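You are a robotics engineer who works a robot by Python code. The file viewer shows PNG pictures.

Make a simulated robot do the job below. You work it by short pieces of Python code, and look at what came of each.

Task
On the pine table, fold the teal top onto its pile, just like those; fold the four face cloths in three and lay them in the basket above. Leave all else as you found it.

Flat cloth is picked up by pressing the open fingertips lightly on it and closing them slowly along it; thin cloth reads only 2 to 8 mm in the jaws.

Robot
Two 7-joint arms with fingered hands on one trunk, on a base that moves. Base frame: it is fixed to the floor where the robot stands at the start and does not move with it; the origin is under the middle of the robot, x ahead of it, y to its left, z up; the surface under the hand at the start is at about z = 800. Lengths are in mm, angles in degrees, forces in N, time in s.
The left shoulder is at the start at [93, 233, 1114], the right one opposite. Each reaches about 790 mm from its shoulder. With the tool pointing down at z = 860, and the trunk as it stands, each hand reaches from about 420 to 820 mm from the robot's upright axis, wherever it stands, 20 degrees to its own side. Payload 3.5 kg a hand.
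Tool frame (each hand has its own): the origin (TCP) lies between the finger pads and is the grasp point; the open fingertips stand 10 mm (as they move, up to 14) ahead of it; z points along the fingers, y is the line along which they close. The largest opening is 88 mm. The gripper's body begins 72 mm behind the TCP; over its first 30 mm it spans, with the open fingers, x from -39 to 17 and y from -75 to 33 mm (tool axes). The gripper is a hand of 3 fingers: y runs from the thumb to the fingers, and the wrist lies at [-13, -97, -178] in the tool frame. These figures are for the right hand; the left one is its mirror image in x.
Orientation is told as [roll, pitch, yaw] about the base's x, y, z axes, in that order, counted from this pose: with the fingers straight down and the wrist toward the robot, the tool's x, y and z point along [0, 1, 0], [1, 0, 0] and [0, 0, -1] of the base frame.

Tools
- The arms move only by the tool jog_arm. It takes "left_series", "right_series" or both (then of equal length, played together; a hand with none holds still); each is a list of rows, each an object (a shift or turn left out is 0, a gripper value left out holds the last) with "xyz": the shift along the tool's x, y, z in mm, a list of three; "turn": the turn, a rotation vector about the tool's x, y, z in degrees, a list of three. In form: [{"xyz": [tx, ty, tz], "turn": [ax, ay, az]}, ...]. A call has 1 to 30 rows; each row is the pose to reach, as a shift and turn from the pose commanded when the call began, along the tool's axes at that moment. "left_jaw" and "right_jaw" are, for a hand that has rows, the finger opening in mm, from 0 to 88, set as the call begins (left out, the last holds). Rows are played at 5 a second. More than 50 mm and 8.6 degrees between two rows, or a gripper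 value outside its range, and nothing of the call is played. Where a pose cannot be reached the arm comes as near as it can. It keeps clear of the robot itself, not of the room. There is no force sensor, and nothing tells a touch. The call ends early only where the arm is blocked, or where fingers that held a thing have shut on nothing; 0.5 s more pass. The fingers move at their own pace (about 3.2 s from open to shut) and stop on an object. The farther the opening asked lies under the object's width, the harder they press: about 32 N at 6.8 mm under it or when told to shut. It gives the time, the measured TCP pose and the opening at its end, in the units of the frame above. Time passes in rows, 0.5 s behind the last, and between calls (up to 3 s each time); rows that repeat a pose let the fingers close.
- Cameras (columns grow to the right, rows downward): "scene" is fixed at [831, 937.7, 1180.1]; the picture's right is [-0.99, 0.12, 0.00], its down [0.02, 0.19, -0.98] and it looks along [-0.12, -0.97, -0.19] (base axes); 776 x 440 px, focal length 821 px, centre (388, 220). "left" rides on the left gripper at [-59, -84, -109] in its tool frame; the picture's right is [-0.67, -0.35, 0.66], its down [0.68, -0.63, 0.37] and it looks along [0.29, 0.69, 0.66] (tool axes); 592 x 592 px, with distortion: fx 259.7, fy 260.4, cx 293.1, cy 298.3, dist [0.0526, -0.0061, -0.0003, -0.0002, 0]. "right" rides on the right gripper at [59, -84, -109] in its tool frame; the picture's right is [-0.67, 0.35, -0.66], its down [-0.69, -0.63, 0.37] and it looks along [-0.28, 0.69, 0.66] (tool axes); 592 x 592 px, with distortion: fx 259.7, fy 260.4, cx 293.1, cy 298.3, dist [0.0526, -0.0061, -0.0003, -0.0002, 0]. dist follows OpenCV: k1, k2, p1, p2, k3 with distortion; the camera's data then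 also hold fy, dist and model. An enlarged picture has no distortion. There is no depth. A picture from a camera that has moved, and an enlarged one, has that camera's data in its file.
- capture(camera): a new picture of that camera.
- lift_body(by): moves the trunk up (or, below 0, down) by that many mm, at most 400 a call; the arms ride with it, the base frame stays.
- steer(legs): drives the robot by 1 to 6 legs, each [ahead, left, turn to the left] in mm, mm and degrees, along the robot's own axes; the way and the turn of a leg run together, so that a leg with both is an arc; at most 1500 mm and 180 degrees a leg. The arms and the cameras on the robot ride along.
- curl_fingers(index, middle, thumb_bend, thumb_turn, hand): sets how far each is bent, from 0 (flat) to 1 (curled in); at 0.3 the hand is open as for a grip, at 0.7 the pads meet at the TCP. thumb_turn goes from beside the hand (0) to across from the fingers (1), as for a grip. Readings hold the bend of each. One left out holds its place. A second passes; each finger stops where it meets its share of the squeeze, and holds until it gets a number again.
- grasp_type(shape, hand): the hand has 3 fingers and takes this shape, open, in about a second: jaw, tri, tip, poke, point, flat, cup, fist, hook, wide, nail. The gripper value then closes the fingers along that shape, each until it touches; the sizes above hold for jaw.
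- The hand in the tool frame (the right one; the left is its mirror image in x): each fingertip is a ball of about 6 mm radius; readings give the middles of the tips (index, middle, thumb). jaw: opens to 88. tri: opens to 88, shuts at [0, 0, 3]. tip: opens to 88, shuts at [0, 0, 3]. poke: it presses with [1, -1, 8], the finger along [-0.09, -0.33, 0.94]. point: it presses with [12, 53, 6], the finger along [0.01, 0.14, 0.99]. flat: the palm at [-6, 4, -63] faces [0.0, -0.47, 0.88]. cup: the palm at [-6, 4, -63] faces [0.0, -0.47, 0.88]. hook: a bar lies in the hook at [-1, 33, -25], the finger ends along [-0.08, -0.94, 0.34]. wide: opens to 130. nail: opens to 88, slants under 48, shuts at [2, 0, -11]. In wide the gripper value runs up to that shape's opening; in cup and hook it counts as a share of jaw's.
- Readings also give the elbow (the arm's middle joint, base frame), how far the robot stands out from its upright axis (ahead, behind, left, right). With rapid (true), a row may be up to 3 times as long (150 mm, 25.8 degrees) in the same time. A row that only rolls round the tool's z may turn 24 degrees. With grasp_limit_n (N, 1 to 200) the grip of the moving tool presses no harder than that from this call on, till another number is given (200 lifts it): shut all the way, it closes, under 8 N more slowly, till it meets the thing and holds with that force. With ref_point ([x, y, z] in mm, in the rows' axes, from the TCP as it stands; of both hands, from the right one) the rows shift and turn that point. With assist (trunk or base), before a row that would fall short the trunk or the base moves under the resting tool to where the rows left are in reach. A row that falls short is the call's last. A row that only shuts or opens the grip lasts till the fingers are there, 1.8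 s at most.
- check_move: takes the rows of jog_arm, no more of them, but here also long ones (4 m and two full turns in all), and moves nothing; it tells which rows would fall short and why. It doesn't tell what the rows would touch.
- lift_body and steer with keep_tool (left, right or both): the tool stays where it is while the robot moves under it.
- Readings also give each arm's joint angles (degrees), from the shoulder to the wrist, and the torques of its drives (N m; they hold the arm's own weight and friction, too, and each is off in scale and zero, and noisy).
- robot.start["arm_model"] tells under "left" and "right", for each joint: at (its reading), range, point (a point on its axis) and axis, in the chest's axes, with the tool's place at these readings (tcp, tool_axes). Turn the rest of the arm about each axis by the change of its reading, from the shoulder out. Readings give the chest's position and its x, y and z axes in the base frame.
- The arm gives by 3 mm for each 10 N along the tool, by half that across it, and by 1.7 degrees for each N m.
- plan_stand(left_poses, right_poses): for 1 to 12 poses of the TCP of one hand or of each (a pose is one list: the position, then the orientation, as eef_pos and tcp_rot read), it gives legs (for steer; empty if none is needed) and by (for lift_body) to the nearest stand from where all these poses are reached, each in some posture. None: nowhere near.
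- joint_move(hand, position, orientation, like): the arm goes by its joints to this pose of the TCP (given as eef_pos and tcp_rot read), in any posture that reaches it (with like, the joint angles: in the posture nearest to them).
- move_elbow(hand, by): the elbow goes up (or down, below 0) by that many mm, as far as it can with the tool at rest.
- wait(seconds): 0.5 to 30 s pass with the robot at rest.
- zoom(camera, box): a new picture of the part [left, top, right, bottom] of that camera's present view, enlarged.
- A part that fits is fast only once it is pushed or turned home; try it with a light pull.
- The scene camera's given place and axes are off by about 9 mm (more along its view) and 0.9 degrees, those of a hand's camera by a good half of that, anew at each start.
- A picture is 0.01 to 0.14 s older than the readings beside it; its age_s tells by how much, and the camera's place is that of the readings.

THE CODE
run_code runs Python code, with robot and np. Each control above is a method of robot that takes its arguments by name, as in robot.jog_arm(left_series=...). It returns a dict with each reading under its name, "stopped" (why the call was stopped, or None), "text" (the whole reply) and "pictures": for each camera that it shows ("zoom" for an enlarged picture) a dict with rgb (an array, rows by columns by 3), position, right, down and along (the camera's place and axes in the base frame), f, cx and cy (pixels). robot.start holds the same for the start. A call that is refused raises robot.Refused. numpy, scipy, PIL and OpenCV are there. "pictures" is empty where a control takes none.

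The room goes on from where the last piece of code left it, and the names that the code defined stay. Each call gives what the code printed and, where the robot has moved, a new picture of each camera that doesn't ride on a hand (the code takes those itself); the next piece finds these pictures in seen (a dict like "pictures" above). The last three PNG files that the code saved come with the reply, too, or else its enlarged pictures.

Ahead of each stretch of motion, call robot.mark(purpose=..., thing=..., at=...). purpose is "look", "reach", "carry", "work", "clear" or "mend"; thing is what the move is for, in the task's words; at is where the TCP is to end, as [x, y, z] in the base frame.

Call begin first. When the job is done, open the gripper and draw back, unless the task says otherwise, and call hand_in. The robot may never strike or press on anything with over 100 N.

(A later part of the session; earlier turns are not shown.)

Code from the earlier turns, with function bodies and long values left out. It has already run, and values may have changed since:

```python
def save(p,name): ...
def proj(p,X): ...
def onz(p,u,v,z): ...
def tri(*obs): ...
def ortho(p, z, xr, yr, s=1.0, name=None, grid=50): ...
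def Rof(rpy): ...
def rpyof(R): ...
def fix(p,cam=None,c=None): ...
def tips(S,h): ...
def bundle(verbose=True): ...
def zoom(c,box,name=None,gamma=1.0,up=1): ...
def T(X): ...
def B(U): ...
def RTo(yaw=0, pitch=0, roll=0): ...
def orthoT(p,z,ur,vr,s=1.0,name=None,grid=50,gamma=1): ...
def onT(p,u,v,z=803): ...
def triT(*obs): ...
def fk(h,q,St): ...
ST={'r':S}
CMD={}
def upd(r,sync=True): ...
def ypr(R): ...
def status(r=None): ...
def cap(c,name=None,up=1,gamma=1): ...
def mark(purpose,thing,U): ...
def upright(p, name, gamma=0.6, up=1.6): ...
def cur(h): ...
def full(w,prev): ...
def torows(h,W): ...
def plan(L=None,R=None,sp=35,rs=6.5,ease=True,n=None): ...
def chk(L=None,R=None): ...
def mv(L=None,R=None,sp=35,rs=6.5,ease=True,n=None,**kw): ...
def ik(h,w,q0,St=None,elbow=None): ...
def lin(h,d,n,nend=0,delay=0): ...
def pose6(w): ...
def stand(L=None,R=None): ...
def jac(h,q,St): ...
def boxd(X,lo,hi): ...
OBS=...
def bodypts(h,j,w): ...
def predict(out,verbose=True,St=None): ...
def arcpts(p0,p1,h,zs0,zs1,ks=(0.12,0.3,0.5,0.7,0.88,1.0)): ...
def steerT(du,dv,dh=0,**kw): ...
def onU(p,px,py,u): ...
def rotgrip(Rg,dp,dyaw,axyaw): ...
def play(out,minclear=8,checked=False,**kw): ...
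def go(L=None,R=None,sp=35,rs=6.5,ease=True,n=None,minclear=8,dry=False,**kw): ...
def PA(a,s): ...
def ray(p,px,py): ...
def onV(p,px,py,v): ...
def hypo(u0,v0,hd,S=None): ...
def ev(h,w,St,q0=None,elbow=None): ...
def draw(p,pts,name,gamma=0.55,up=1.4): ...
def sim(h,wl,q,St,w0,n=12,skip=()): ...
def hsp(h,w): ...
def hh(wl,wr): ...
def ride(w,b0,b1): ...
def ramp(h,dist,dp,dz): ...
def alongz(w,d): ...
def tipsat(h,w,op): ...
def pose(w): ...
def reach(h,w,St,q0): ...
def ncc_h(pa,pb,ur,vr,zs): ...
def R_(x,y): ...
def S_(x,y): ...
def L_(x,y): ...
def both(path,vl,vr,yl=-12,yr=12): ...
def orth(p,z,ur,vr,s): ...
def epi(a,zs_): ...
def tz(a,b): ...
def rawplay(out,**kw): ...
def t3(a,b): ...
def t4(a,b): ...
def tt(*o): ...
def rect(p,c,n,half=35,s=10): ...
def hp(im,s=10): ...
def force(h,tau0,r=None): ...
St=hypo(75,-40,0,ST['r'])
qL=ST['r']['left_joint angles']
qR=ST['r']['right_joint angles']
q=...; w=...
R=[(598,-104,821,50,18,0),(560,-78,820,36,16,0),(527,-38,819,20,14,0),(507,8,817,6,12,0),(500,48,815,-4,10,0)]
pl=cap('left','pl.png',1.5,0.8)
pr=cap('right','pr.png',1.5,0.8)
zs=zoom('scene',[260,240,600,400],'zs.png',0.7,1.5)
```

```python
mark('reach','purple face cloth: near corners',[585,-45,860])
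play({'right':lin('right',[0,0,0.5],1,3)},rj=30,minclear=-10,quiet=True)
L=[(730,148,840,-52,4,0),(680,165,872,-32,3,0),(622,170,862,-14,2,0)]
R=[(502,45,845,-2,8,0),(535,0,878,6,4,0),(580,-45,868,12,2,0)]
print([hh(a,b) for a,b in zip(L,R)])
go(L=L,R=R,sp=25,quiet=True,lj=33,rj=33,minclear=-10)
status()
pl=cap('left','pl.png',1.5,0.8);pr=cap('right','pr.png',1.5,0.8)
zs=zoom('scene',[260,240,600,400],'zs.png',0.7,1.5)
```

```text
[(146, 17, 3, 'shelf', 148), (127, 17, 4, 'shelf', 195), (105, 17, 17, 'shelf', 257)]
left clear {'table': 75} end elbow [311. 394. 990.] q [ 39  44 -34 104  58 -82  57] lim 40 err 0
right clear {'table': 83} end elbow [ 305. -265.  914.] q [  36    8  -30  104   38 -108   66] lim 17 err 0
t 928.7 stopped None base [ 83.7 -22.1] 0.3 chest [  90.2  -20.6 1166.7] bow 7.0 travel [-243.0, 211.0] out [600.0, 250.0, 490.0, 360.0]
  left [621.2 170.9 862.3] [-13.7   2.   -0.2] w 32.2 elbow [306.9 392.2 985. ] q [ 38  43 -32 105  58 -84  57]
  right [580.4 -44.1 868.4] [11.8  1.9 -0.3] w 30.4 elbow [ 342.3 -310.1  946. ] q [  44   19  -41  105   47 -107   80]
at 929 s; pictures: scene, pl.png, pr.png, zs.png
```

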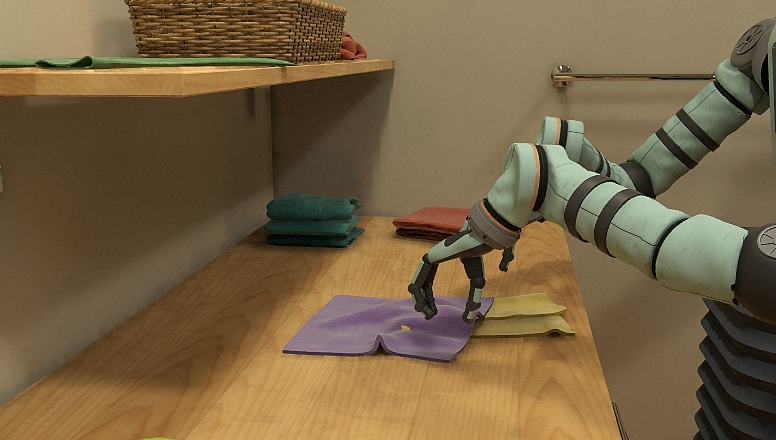

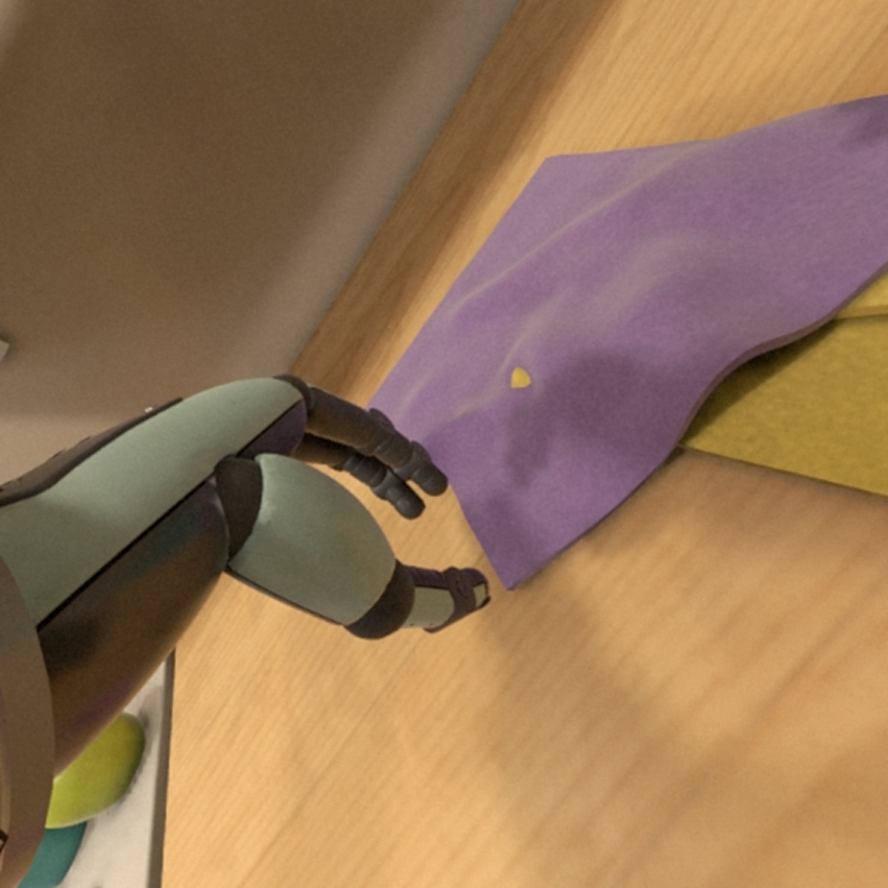

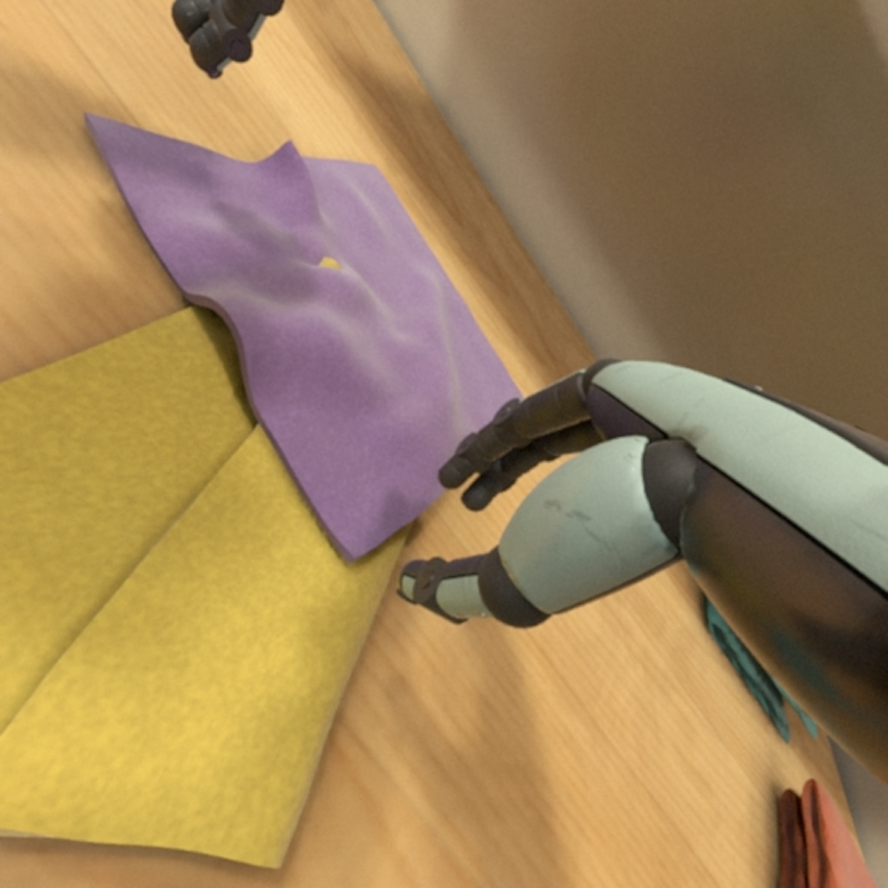

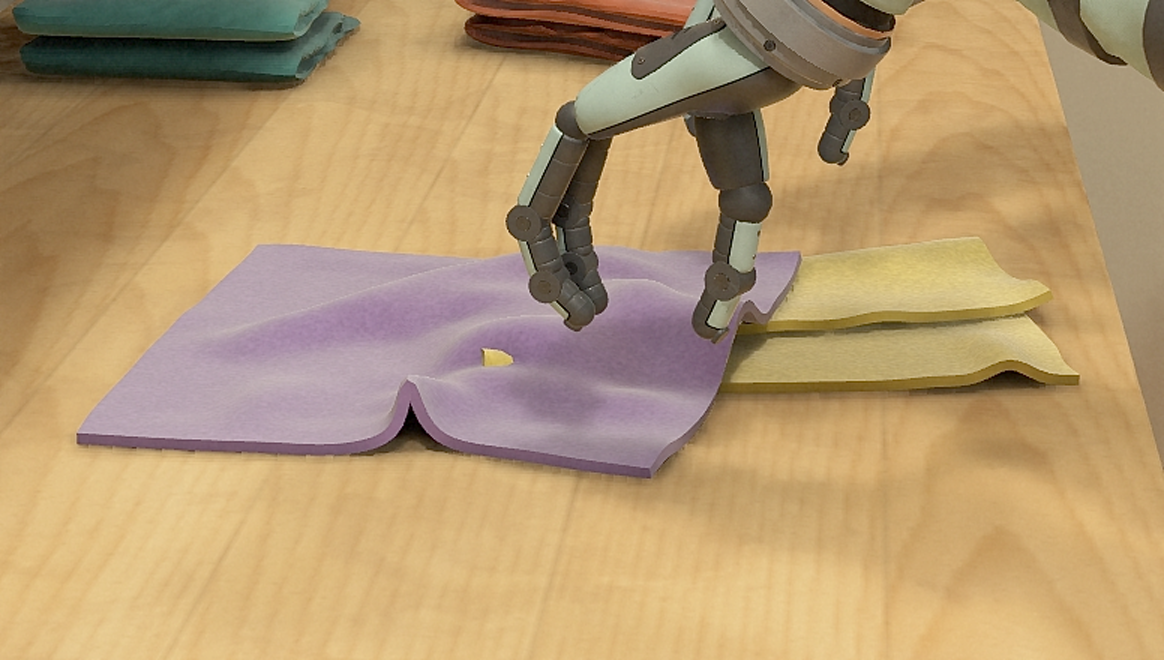

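```python
print('P3',tt((pl,511,587),(pr,86,114),(zs,651,467)))
print('P2',tt((pr,352,557),(zs,801,253)))
print('ridge',tt((pr,291,142),(zs,411,377)))
print('Ycr',np.round(onT(pr,280/1.5,866/1.5,810)),np.round(onT(pr,410/1.5,525/1.5,810)))
z2=zoom('scene',[350,325,420,365],'z2.png',0.7,1.5)
z3=zoom('right',[170,280,320,430],'z3.png',0.8,1.4)
```

```text
P3 (array([616.2, 182.9, 805.6]), array([0.4, 0.5, 0.2]))
P2 (array([569. , -38.9, 820.7]), array([0.6, 0.6]))
ridge (array([706.6, 162.9, 827.3]), array([0.1, 0.1]))
Ycr [495. -91. 810.] [614. -53. 810.]
at 929 s; pictures: z2.png, z3.png
```

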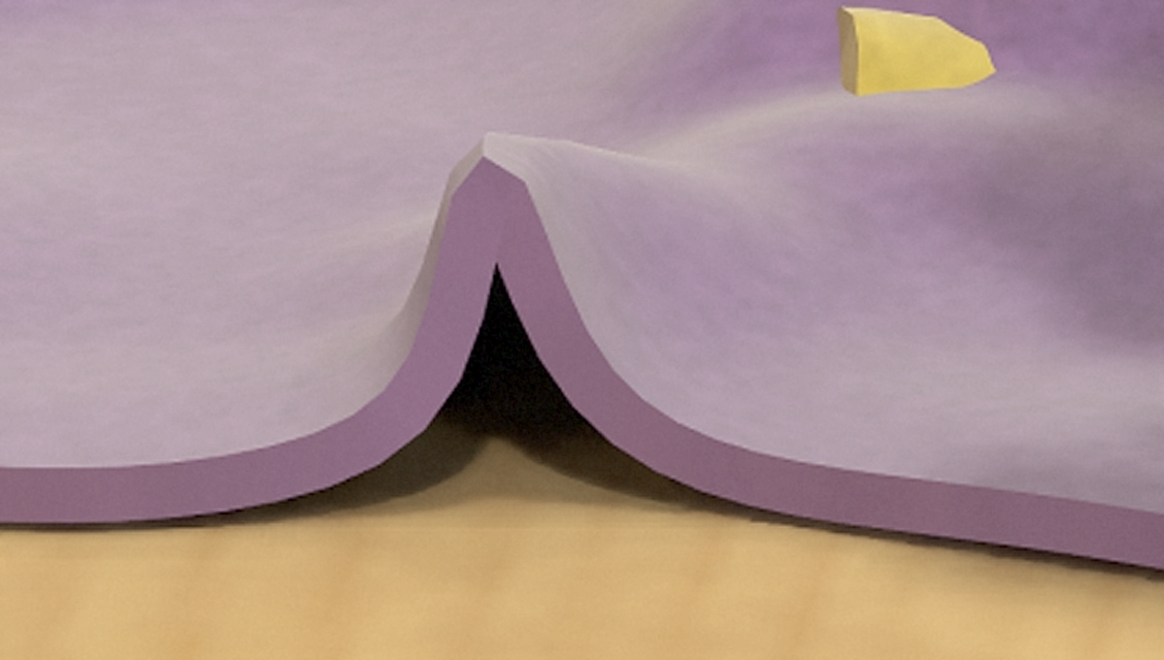

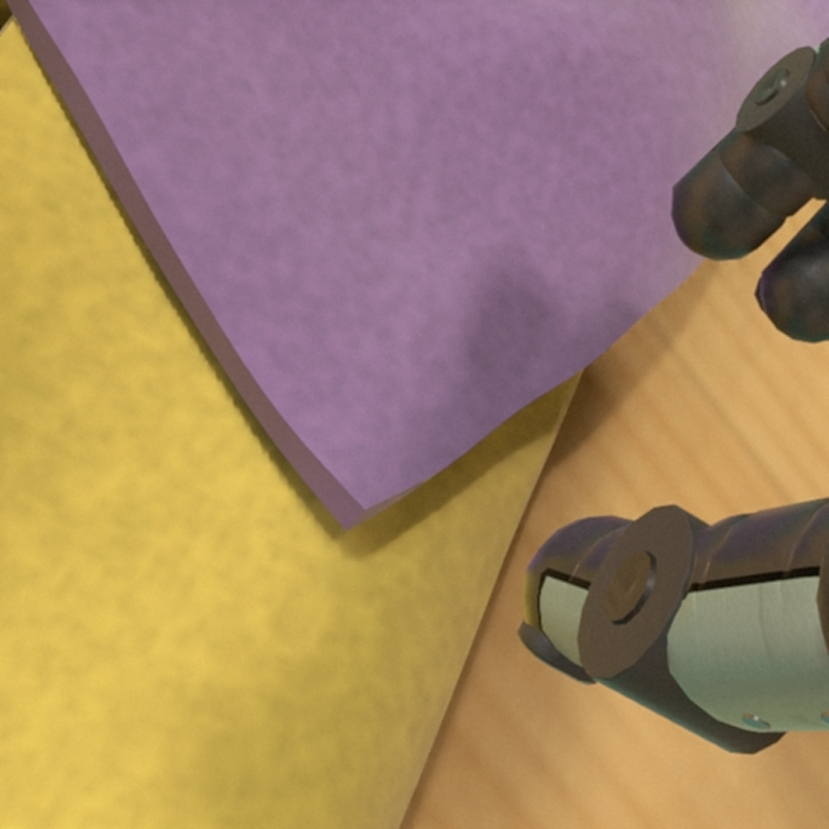

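```python
mark('reach','purple face cloth: near corners',[602,-25,819])
L=[(638,159,830,-12,2,0),(640.8,157.2,810.3,-12,2,0)]
R=[(599,-27,842,-2,2,0),(602,-25,819.5,-4,2,0)]
print([hh(a,b) for a,b in zip(L,R)])
go(L=L,R=R,sp=12,quiet=True,lj=33,rj=33,minclear=-10)
print(ST['r']['left_joint torques'],ST['r']['right_joint torques'])
play({'left':lin('left',[0,0,-1],6,2),'right':lin('right',[0,0,-1],6,2)},lj=0,rj=0,lim=18,minclear=-10,quiet=True)
mark('work','purple face cloth: first fold',[615,-45,865])
go(L=[(632,158,835,-10,6,0),(615,159,865,-8,10,0)],R=[(603,-32,840,0,6,0),(608,-46,865,6,10,0)],sp=14,quiet=True,minclear=-10)
status()
pl=cap('left','pl.png',1.5,0.8);pr=cap('right','pr.png',1.5,0.8)
zs=zoom('scene',[260,240,600,400],'zs.png',0.7,1.5)
```

```text
[(47, 17, 17, 'shelf', 264), (39, 17, 17, 'shelf', 270)]
left clear {'table': 56} end elbow [314. 364. 966.] q [ 39  37 -35  94  49 -75  54] lim 41 err 0
right clear {'table': 65} end elbow [ 342. -265.  940.] q [  45   11  -44   90   34 -105   93] lim 34 err 0
[10.39, 2.75, 3.12, 2.85, 0.27, 0.01, 0.03] [10.97, -0.61, 3.46, 3.71, 0.09, -0.14, 0.19]
left clear {'table': 66} end elbow [288. 382. 961.] q [ 33  40 -31 110  43 -83  65] lim 34 err 0
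right clear {'table': 73} end elbow [ 354. -321.  964.] q [ 48  23 -48 101  37 -97  88] lim 37 err 0
t 935.2 stopped None base [ 83.7 -22.1] 0.3 chest [  89.6  -20.9 1167.3] bow 7.0 travel [-243.0, 211.0] out [570.0, 250.0, 480.0, 360.0]
  left [614.2 159.3 866.4] [-7.8 10.2 -0.2] w 0.0 elbow [285.5 383.3 961. ] q [ 33  40 -31 111  43 -83  65]
  right [608.1 -44.8 865.2] [ 5.9  9.8 -0.3] w 0.0 elbow [ 352.9 -318.6  959. ] q [ 47  22 -48 102  36 -99  88]
at 935 s; pictures: scene, pl.png, pr.png, zs.png
```

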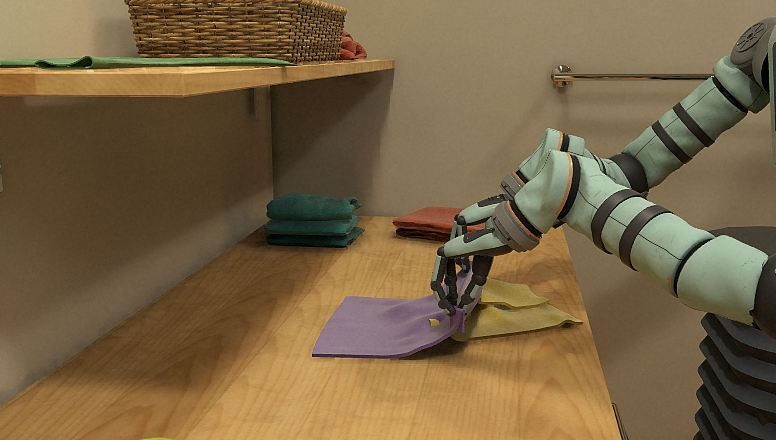

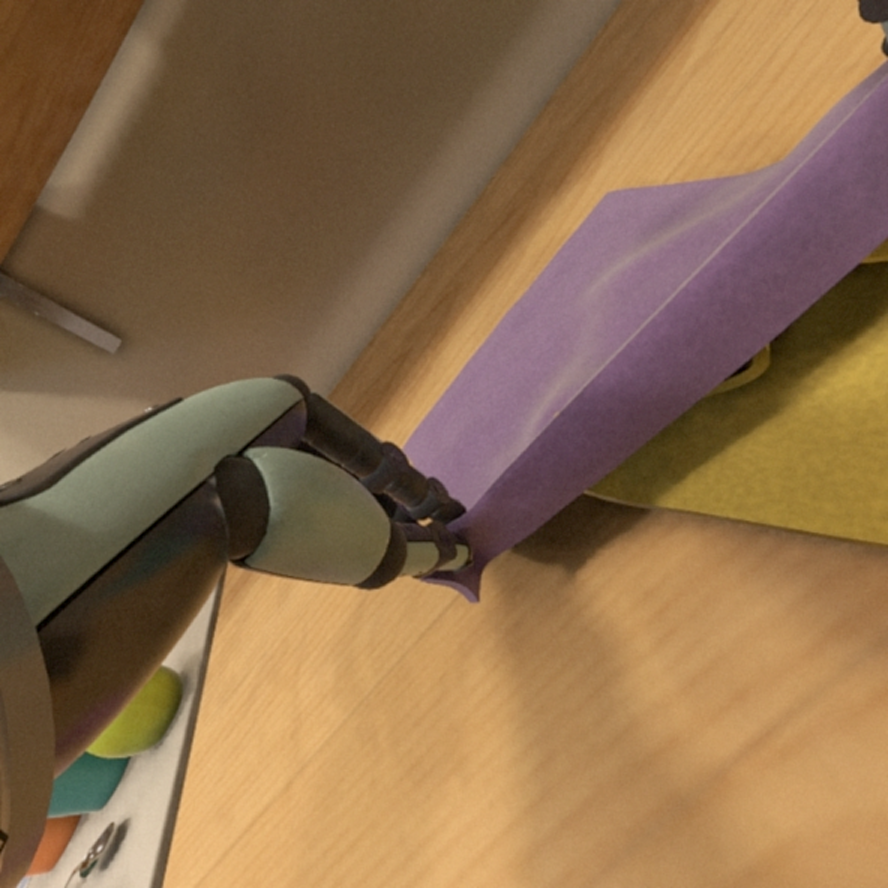

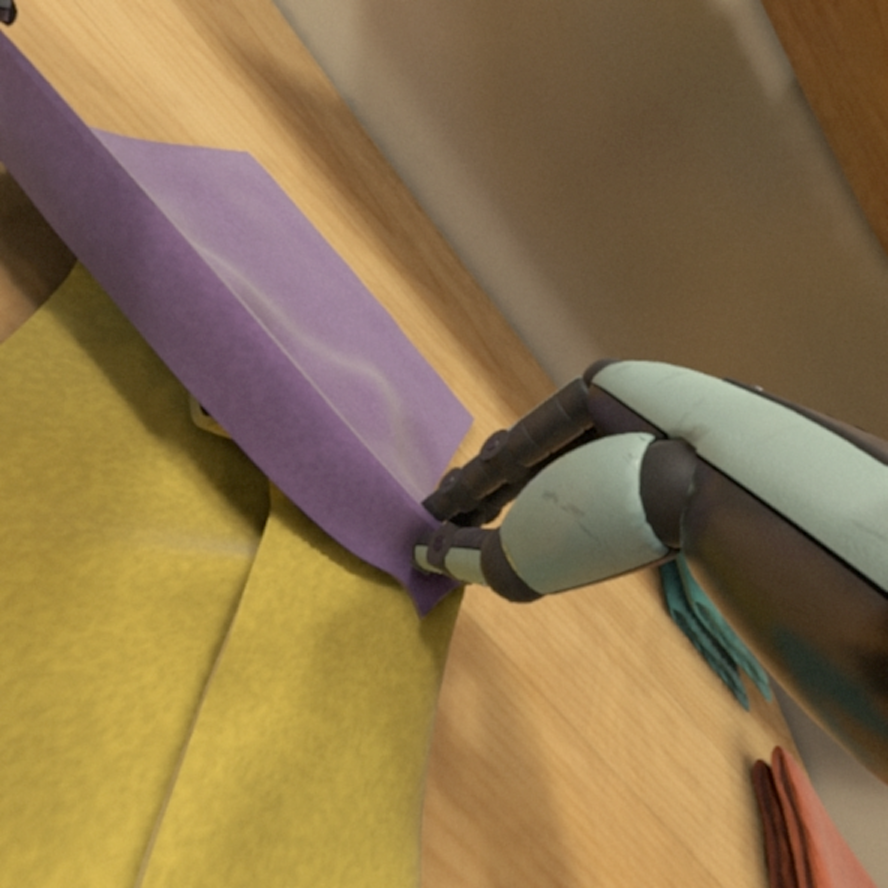

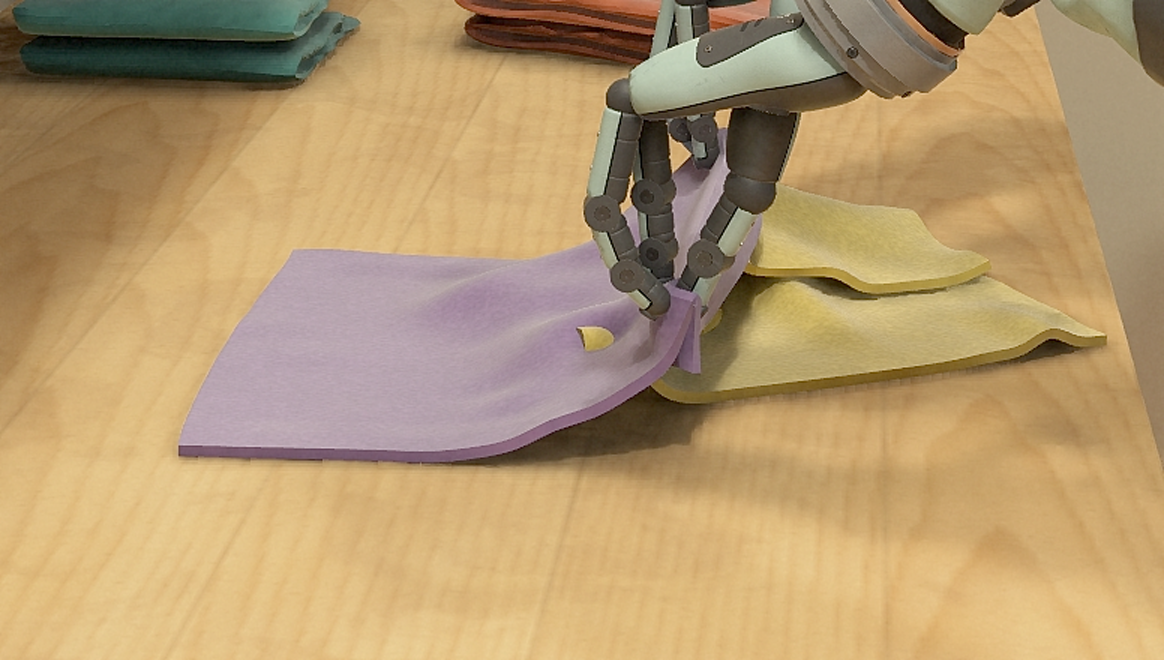

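```python
print('P4',tt((pr,249,153),(zs,179,445)),'P1',tt((pl,608,193),(pr,472,418),(zs,295,250)))
print('V',[np.round(onV(zs,590/1.5,338/1.5,v)) for v in (85,95,105)])
print('hemL',[np.round(onV(zs,x/1.5,y/1.5,180)) for x,y in [(440,455),(520,440),(600,405),(660,365),(690,295),(698,372)]])
print('Y4',np.round(onT(zs,1106/1.5,337/1.5,804.3)))
print([np.round(T(t),1) for t in tips(ST['r'],'left')])
```

```text
P4 (array([789.4, 184.9, 804.6]), array([0.3, 0.3])) P1 (array([795.3, -60.7, 804.8]), array([0.8, 0.7, 0.5]))
V [array([648.,  85., 819.]), array([647.,  95., 823.]), array([646., 105., 826.])]
hemL [array([693., 180., 804.]), array([664., 180., 812.]), array([635., 180., 827.]), array([614., 180., 843.]), array([604., 180., 870.]), array([600., 180., 841.])]
Y4 [443.   7. 804.]
[array([618.5, 152.7, 862.5]), array([618.1, 169.7, 864.6]), array([607.5, 160.7, 861.1])]
at 935 s; pictures: none, as the robot has not moved
```

```python
z2=zoom('scene',[300,285,480,370],'z2.png',0.7,1.5)
z3=zoom('left',[325,230,415,320],'z3.png',0.8,1.4)
z4=zoom('right',[60,80,210,230],'z4.png',0.8,1.4)
```

```text
at 935 s; pictures: z2.png, z3.png, z4.png
```

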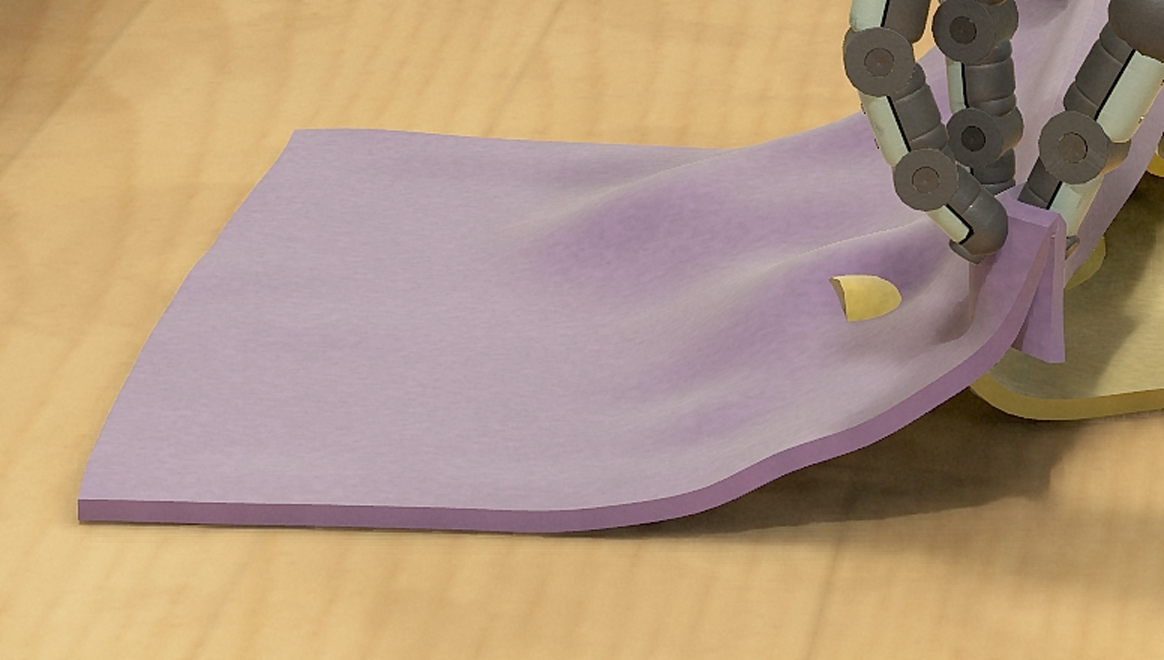

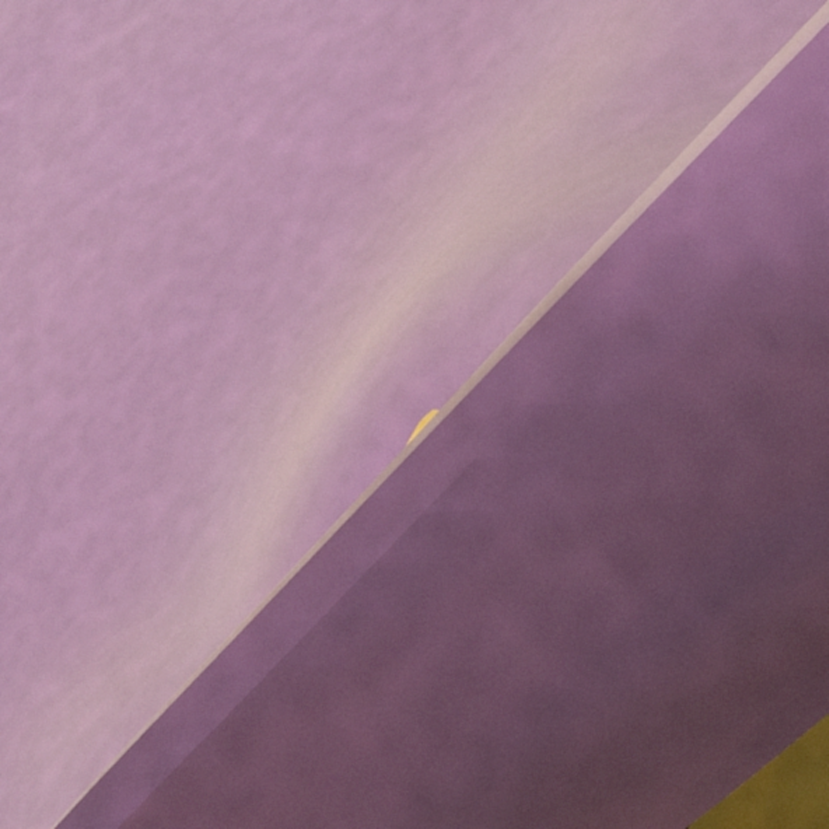

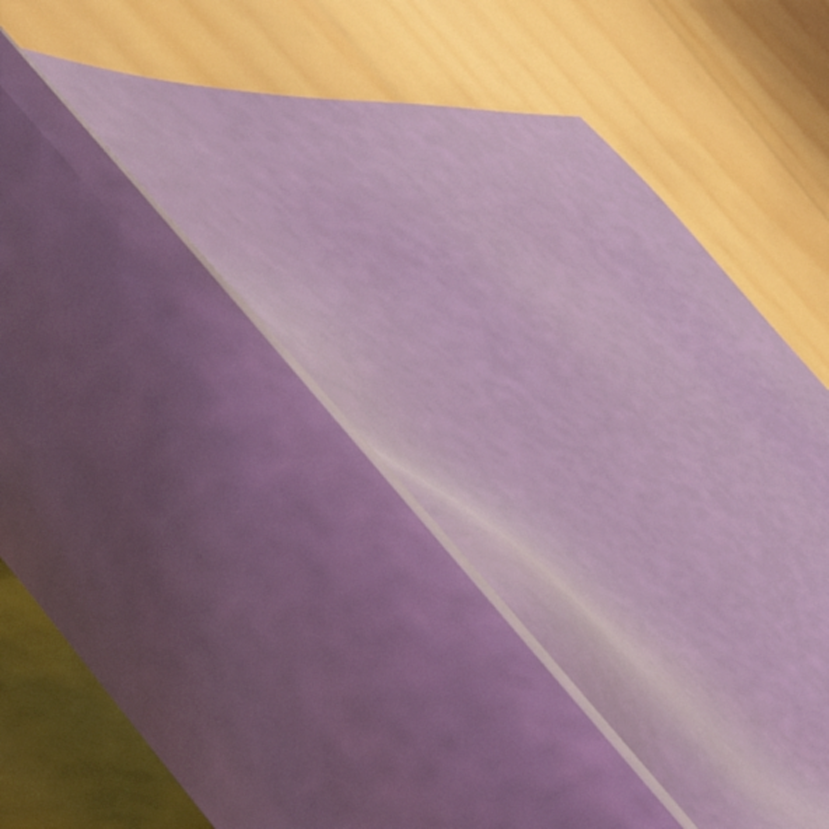

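```python
print(triT((z3,434/1.4,411/1.4),(z2,832/1.5,278/1.5)),triT((z3,408/1.4,443/1.4),(z2,847/1.5,300/1.5)))
print([np.round(onT(z2,x/1.5,y/1.5,804.3)) for x,y in [(80,499),(120,400),(190,272),(250,195),(297,130)]])
print([np.round(onT(pl,x/1.5,y/1.5,804.3)) for x,y in [(410,445),(470,360),(540,272),(608,193)]])
```

```text
(array([652.3,  92.9, 826. ]), [0.3, 0.3]) (array([650.2,  96.6, 824.6]), [2.6, 2.6])
[array([789., 185., 804.]), array([794., 129., 804.]), array([798.,  47., 804.]), array([796.,  -9., 804.]), array([796., -61., 804.])]
[array([786., 179., 804.]), array([799.,  94., 804.]), array([801.,   7., 804.]), array([796., -62., 804.])]
at 935 s; pictures: none, as the robot has not moved
```

```python
mark('work','purple face cloth: first fold',[690,-47,834])
L=[(640,159,871,-10,8,0),(664,159,865,-11,4,0),(680,159,849,-12,0,0),(688,159,831,-12,-3,0)]
R=[(638,-47,872,8,8,0),(665,-47,866,10,4,0),(682,-47,851,12,0,0),(690,-47,834,12,-3,0)]
go(L=L,R=R,sp=11,quiet=True,minclear=-10)
zs=zoom('scene',[300,270,520,390],'zs0.png',0.7,1.5)
play({'left':lin('left',[14,0,0],6,1),'right':lin('right',[14,0,0],6,1)},lj=36,rj=36,minclear=-10,quiet=True)
status()
pr=cap('right','pr.png',1.5,0.8)
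zs=zoom('scene',[300,270,520,390],'zs.png',0.7,1.5)
```

```text
left clear {'table': 74} end elbow [359. 336. 994.] q [ 49  33 -35  79  58 -78  47] lim 35 err 0
right clear {'table': 77} end elbow [ 402. -279. 1013.] q [ 61  18 -47  68  52 -80  63] lim 41 err 0
t 939.9 stopped None base [ 83.7 -22.1] 0.3 chest [  90.7  -20.8 1167. ] bow 7.0 travel [-243.0, 211.0] out [680.0, 250.0, 430.0, 330.0]
  left [701.5 159.7 831.5] [-11.9  -3.   -0.1] w 37.1 elbow [365.2 330.3 999. ] q [ 50  33 -34  76  58 -78  46]
  right [704.3 -45.5 834.2] [11.9 -3.1 -0.2] w 37.4 elbow [ 406.3 -271.  1019. ] q [ 63  17 -46  64  52 -79  61]
at 940 s; pictures: scene, zs0.png, pr.png, zs.png
```

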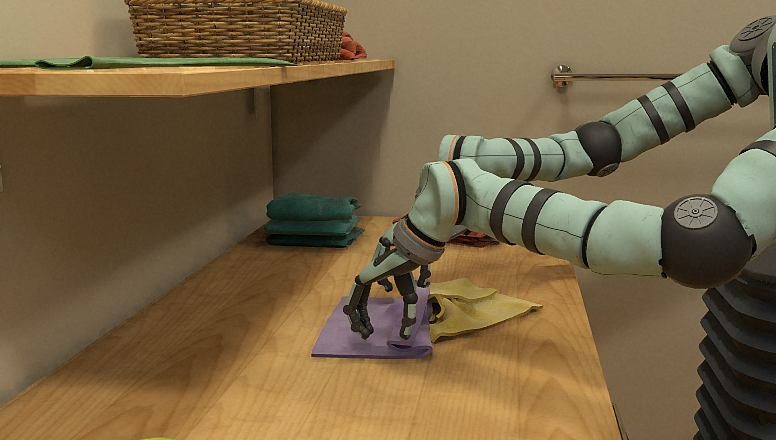

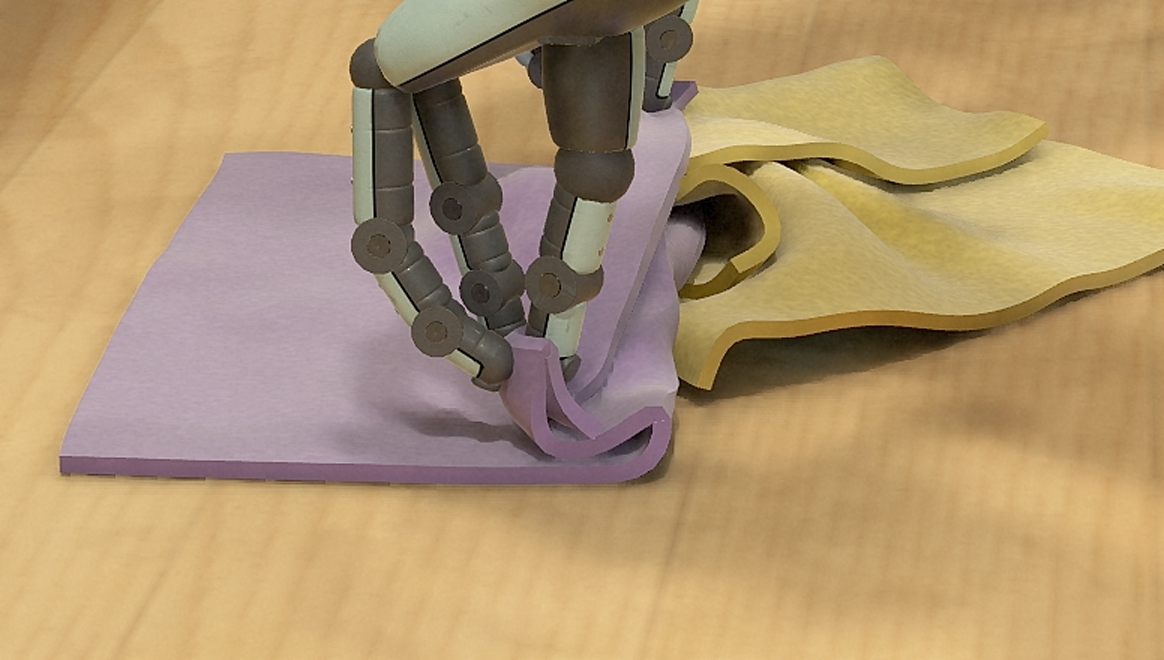

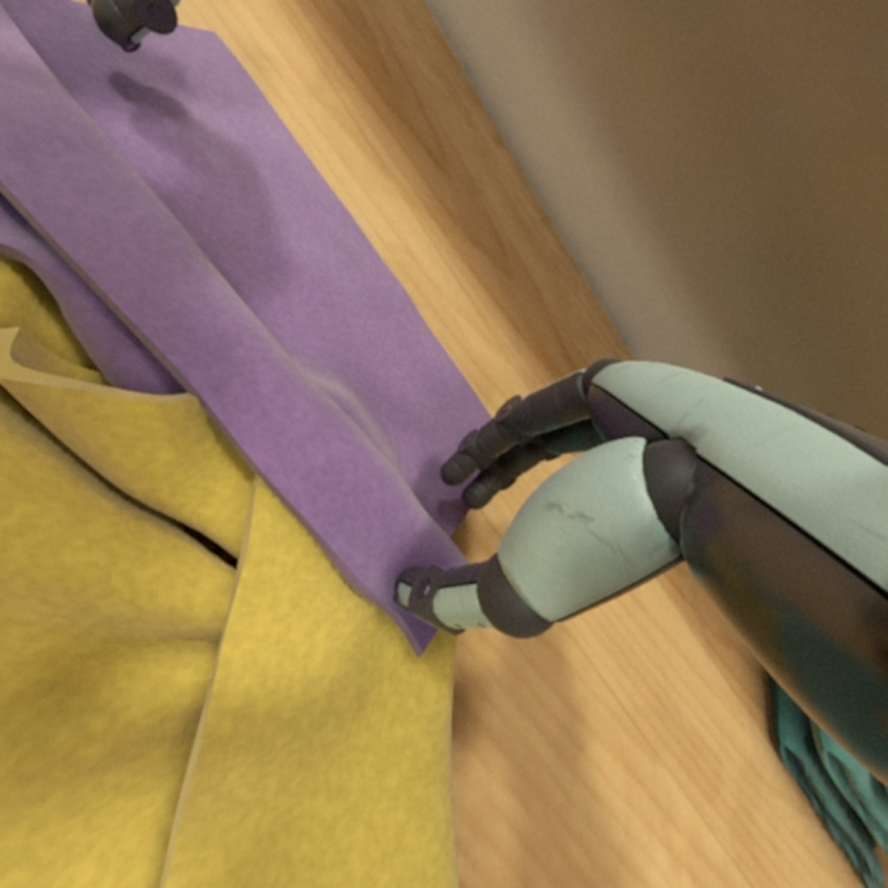

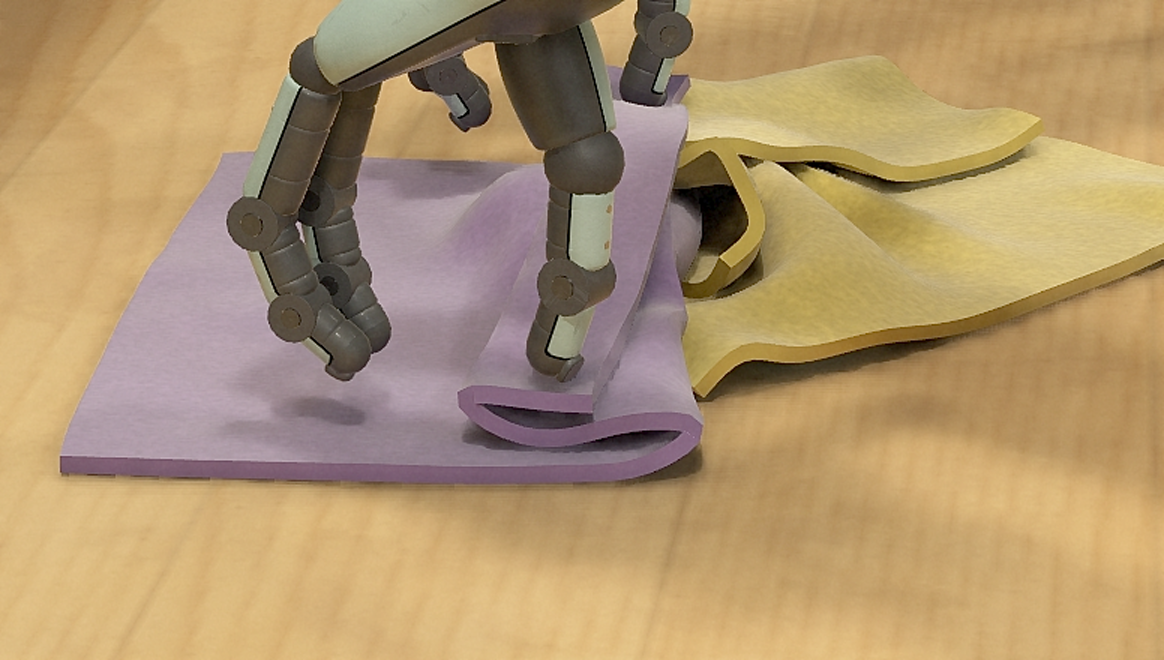

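```python
mark('mend','purple face cloth: turn the folded-back strip forward',[640,-47,862])
L=[(698,159,852,-12,4,0),(668,158,866,-12,20,0),(640,156,858,-12,36,0)]
R=[(700,-47,856,12,4,0),(668,-46,872,12,20,0),(640,-44,866,12,36,0)]
go(L=L,R=R,sp=16,quiet=True,minclear=-10,lj=24,rj=24)
pl=cap('left','pl.png',1.5,0.8);pr=cap('right','pr.png',1.5,0.8)
zs=zoom('scene',[300,270,520,390],'zs.png',0.7,1.5)
```

```text
left clear {'table': 74} end elbow [228. 369. 918.] q [ 20  34 -27 107   4 -44  57] lim 37 err 0
right clear {'table': 82} end elbow [ 322. -344.  939.] q [ 40  26 -53 100  -5 -67  88] lim 41 err 0
at 942 s; pictures: scene, pl.png, pr.png, zs.png
```

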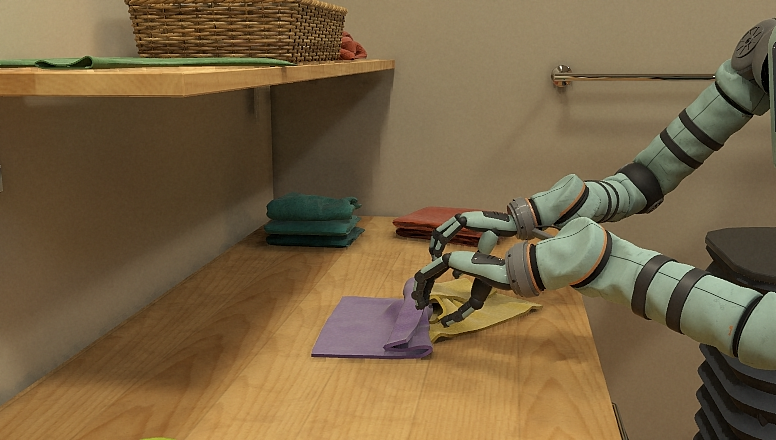

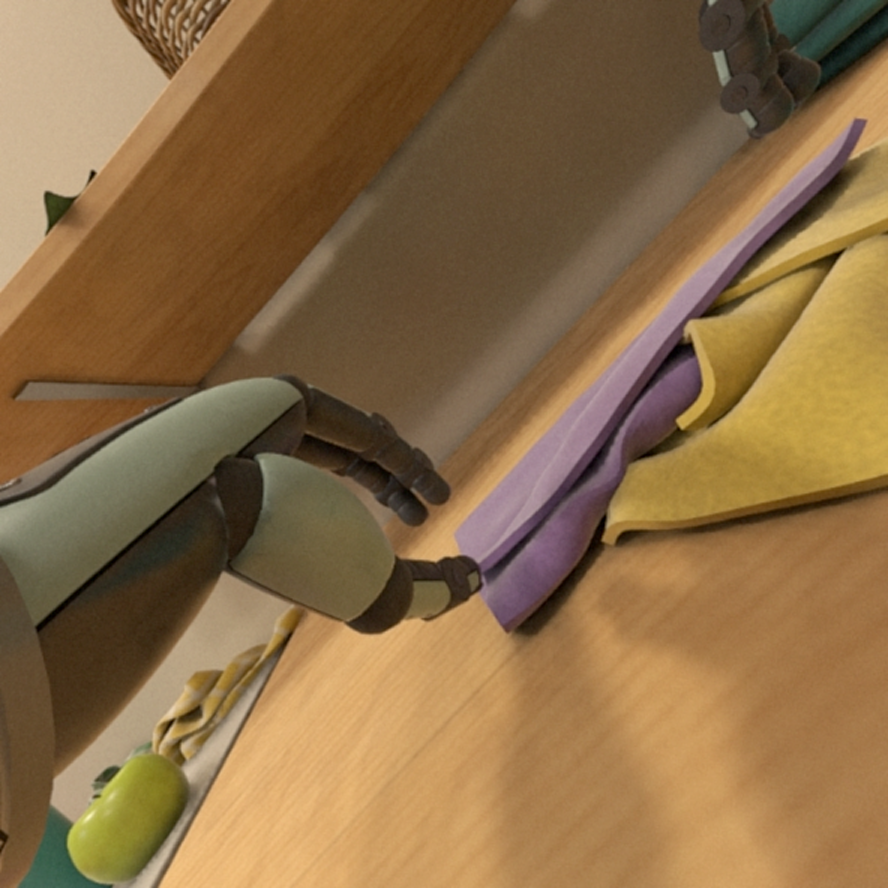

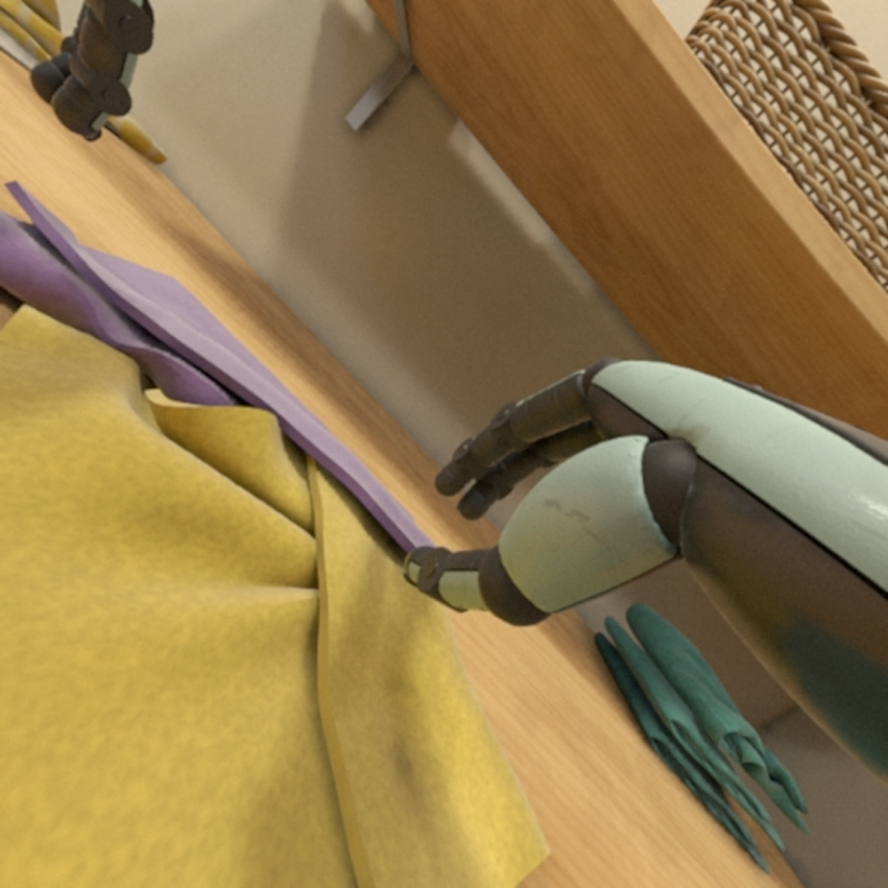

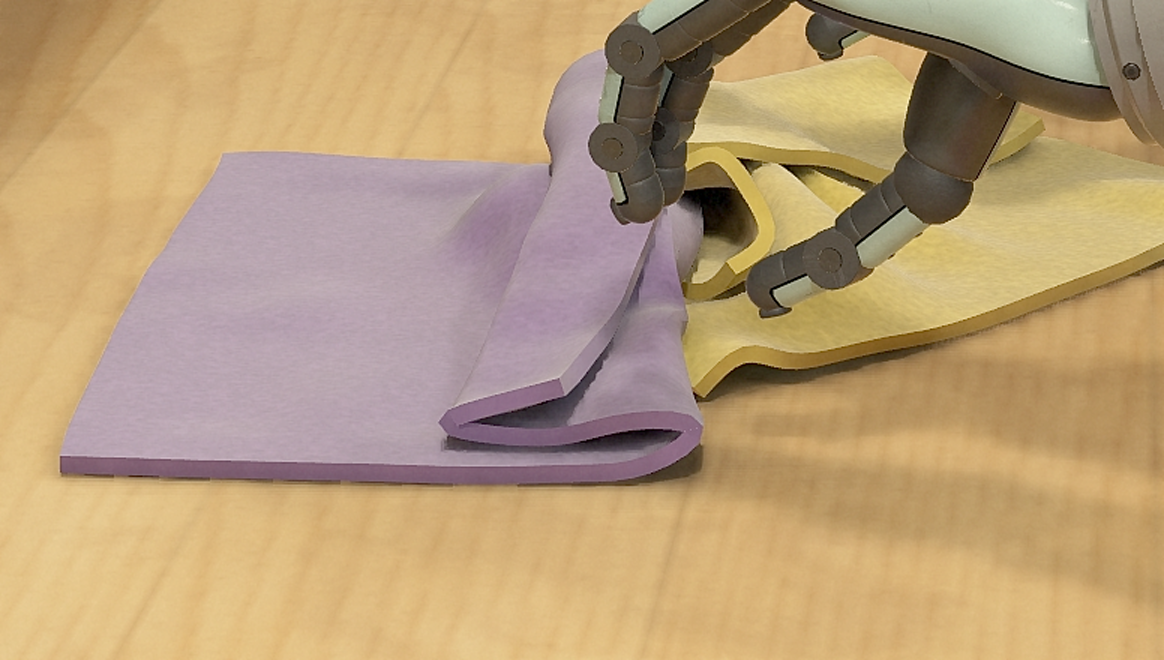

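```python
print('P3',tt((pr,10,184),(zs,560,385)))
from scipy.optimize import minimize_scalar
# hem of the strip: points of the right picture matched to the hem line in the left picture
hl=np.array([(864,122),(848,160),(800,208),(740,262),(690,318),(640,375),(600,440),(560,500),(510,552),(480,572)])
def onl(px,line,pa,pb):
    best=None
    for a,b in zip(line[:-1],line[1:]):
        for s in np.linspace(0,1,21):
            q=a+(b-a)*s;X,e=triT((pa,px[0]/1.5,px[1]/1.5),(pb,q[0]/1.5,q[1]/1.5))
            if best is None or sum(e)<best[0]: best=(sum(e),X)
    return np.round(best[1],1),round(best[0],1)
for px in [(410,548),(380,512),(340,470),(290,430),(200,362),(100,285),(40,222)]:
    print(px,[np.round(onU(pr,px[0]/1.5,px[1]/1.5,u)) for u in (660,668,676)])
print([np.round(onV(pl,862/1.5,122/1.5,v)) for v in (-55,-62,-70)])
print([np.round(onV(zs,x/1.5,y/1.5,-62)) for x,y in [(590,50),(545,130)]])
print('flap',[np.round(onV(pl,x/1.5,y/1.5,v)) for x,y,v in [(860,160,-50),(820,195,-30),(770,245,-10)]])
```

```text
P3 (array([672.4, 172.2, 823.3]), array([0.5, 0.5]))
(410, 548) [array([660., -46., 841.]), array([668., -47., 838.]), array([676., -49., 835.])]
(380, 512) [array([660., -25., 842.]), array([668., -26., 839.]), array([676., -27., 836.])]
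(340, 470) [array([660.,  -1., 842.]), array([668.,  -0., 839.]), array([676.,   0., 836.])]
(290, 430) [array([660.,  25., 839.]), array([668.,  27., 836.]), array([676.,  29., 832.])]
(200, 362) [array([660.,  69., 832.]), array([668.,  73., 828.]), array([676.,  77., 825.])]
(100, 285) [array([660., 115., 825.]), array([668., 121., 821.]), array([676., 128., 817.])]
(40, 222) [array([660., 144., 826.]), array([668., 152., 822.]), array([676., 160., 818.])]
[array([653., -55., 846.]), array([660., -62., 844.]), array([667., -70., 842.])]
[array([694., -62., 840.]), array([707., -62., 815.])]
flap [array([656., -50., 836.]), array([653., -30., 839.]), array([656., -10., 837.])]
at 942 s; pictures: none, as the robot has not moved
```

```python
def bythumb(h,t,yaw,pitch,op):
    w=np.array([0,0,0,yaw,pitch,0.]);w[:3]=np.array(t)-tipsat(h,w,op)[2];return tuple(w)
Lt=[((652,158,822),38),((662,158,818),40),((680,158,818.5),40),((690,158,827),38),((702,158,836),34),((728,158,832),28)]
Rt=[((638,-50,840),38),((648,-50,835),40),((667,-50,835),40),((679,-50,845),38),((694,-50,853),34),((724,-50,848),28)]
L=[bythumb('left',t,-12,p,40) for t,p in Lt];R=[bythumb('right',t,12,p,40) for t,p in Rt]
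print(np.round(L),np.round(R))
go(L=L,R=R,sp=[12,8,7,7,8,10],quiet=True,minclear=-10,lj=40,rj=40)
pl=cap('left','pl.png',1.5,0.8);pr=cap('right','pr.png',1.5,0.8)
zs=zoom('scene',[300,270,520,390],'zs.png',0.7,1.5)
```

```text
[[671. 154. 840. -12.  38.   0.]
 [680. 154. 836. -12.  40.   0.]
 [698. 154. 837. -12.  40.   0.]
 [709. 154. 845. -12.  38.   0.]
 [722. 154. 852. -12.  34.   0.]
 [750. 153. 846. -12.  28.   0.]] [[657. -46. 858.  12.  38.   0.]
 [666. -46. 853.  12.  40.   0.]
 [685. -46. 853.  12.  40.   0.]
 [698. -46. 863.  12.  38.   0.]
 [714. -46. 869.  12.  34.   0.]
 [746. -45. 862.  12.  28.   0.]]
left clear {'table': 43} end elbow [336. 341. 970.] q [ 43  33 -36  78  20 -39  51] lim 39 err 0
right clear {'table': 60} end elbow [ 393. -306. 1003.] q [ 58  23 -55  73  12 -53  81] lim 44 err 0
at 946 s; pictures: scene, pl.png, pr.png, zs.png
```

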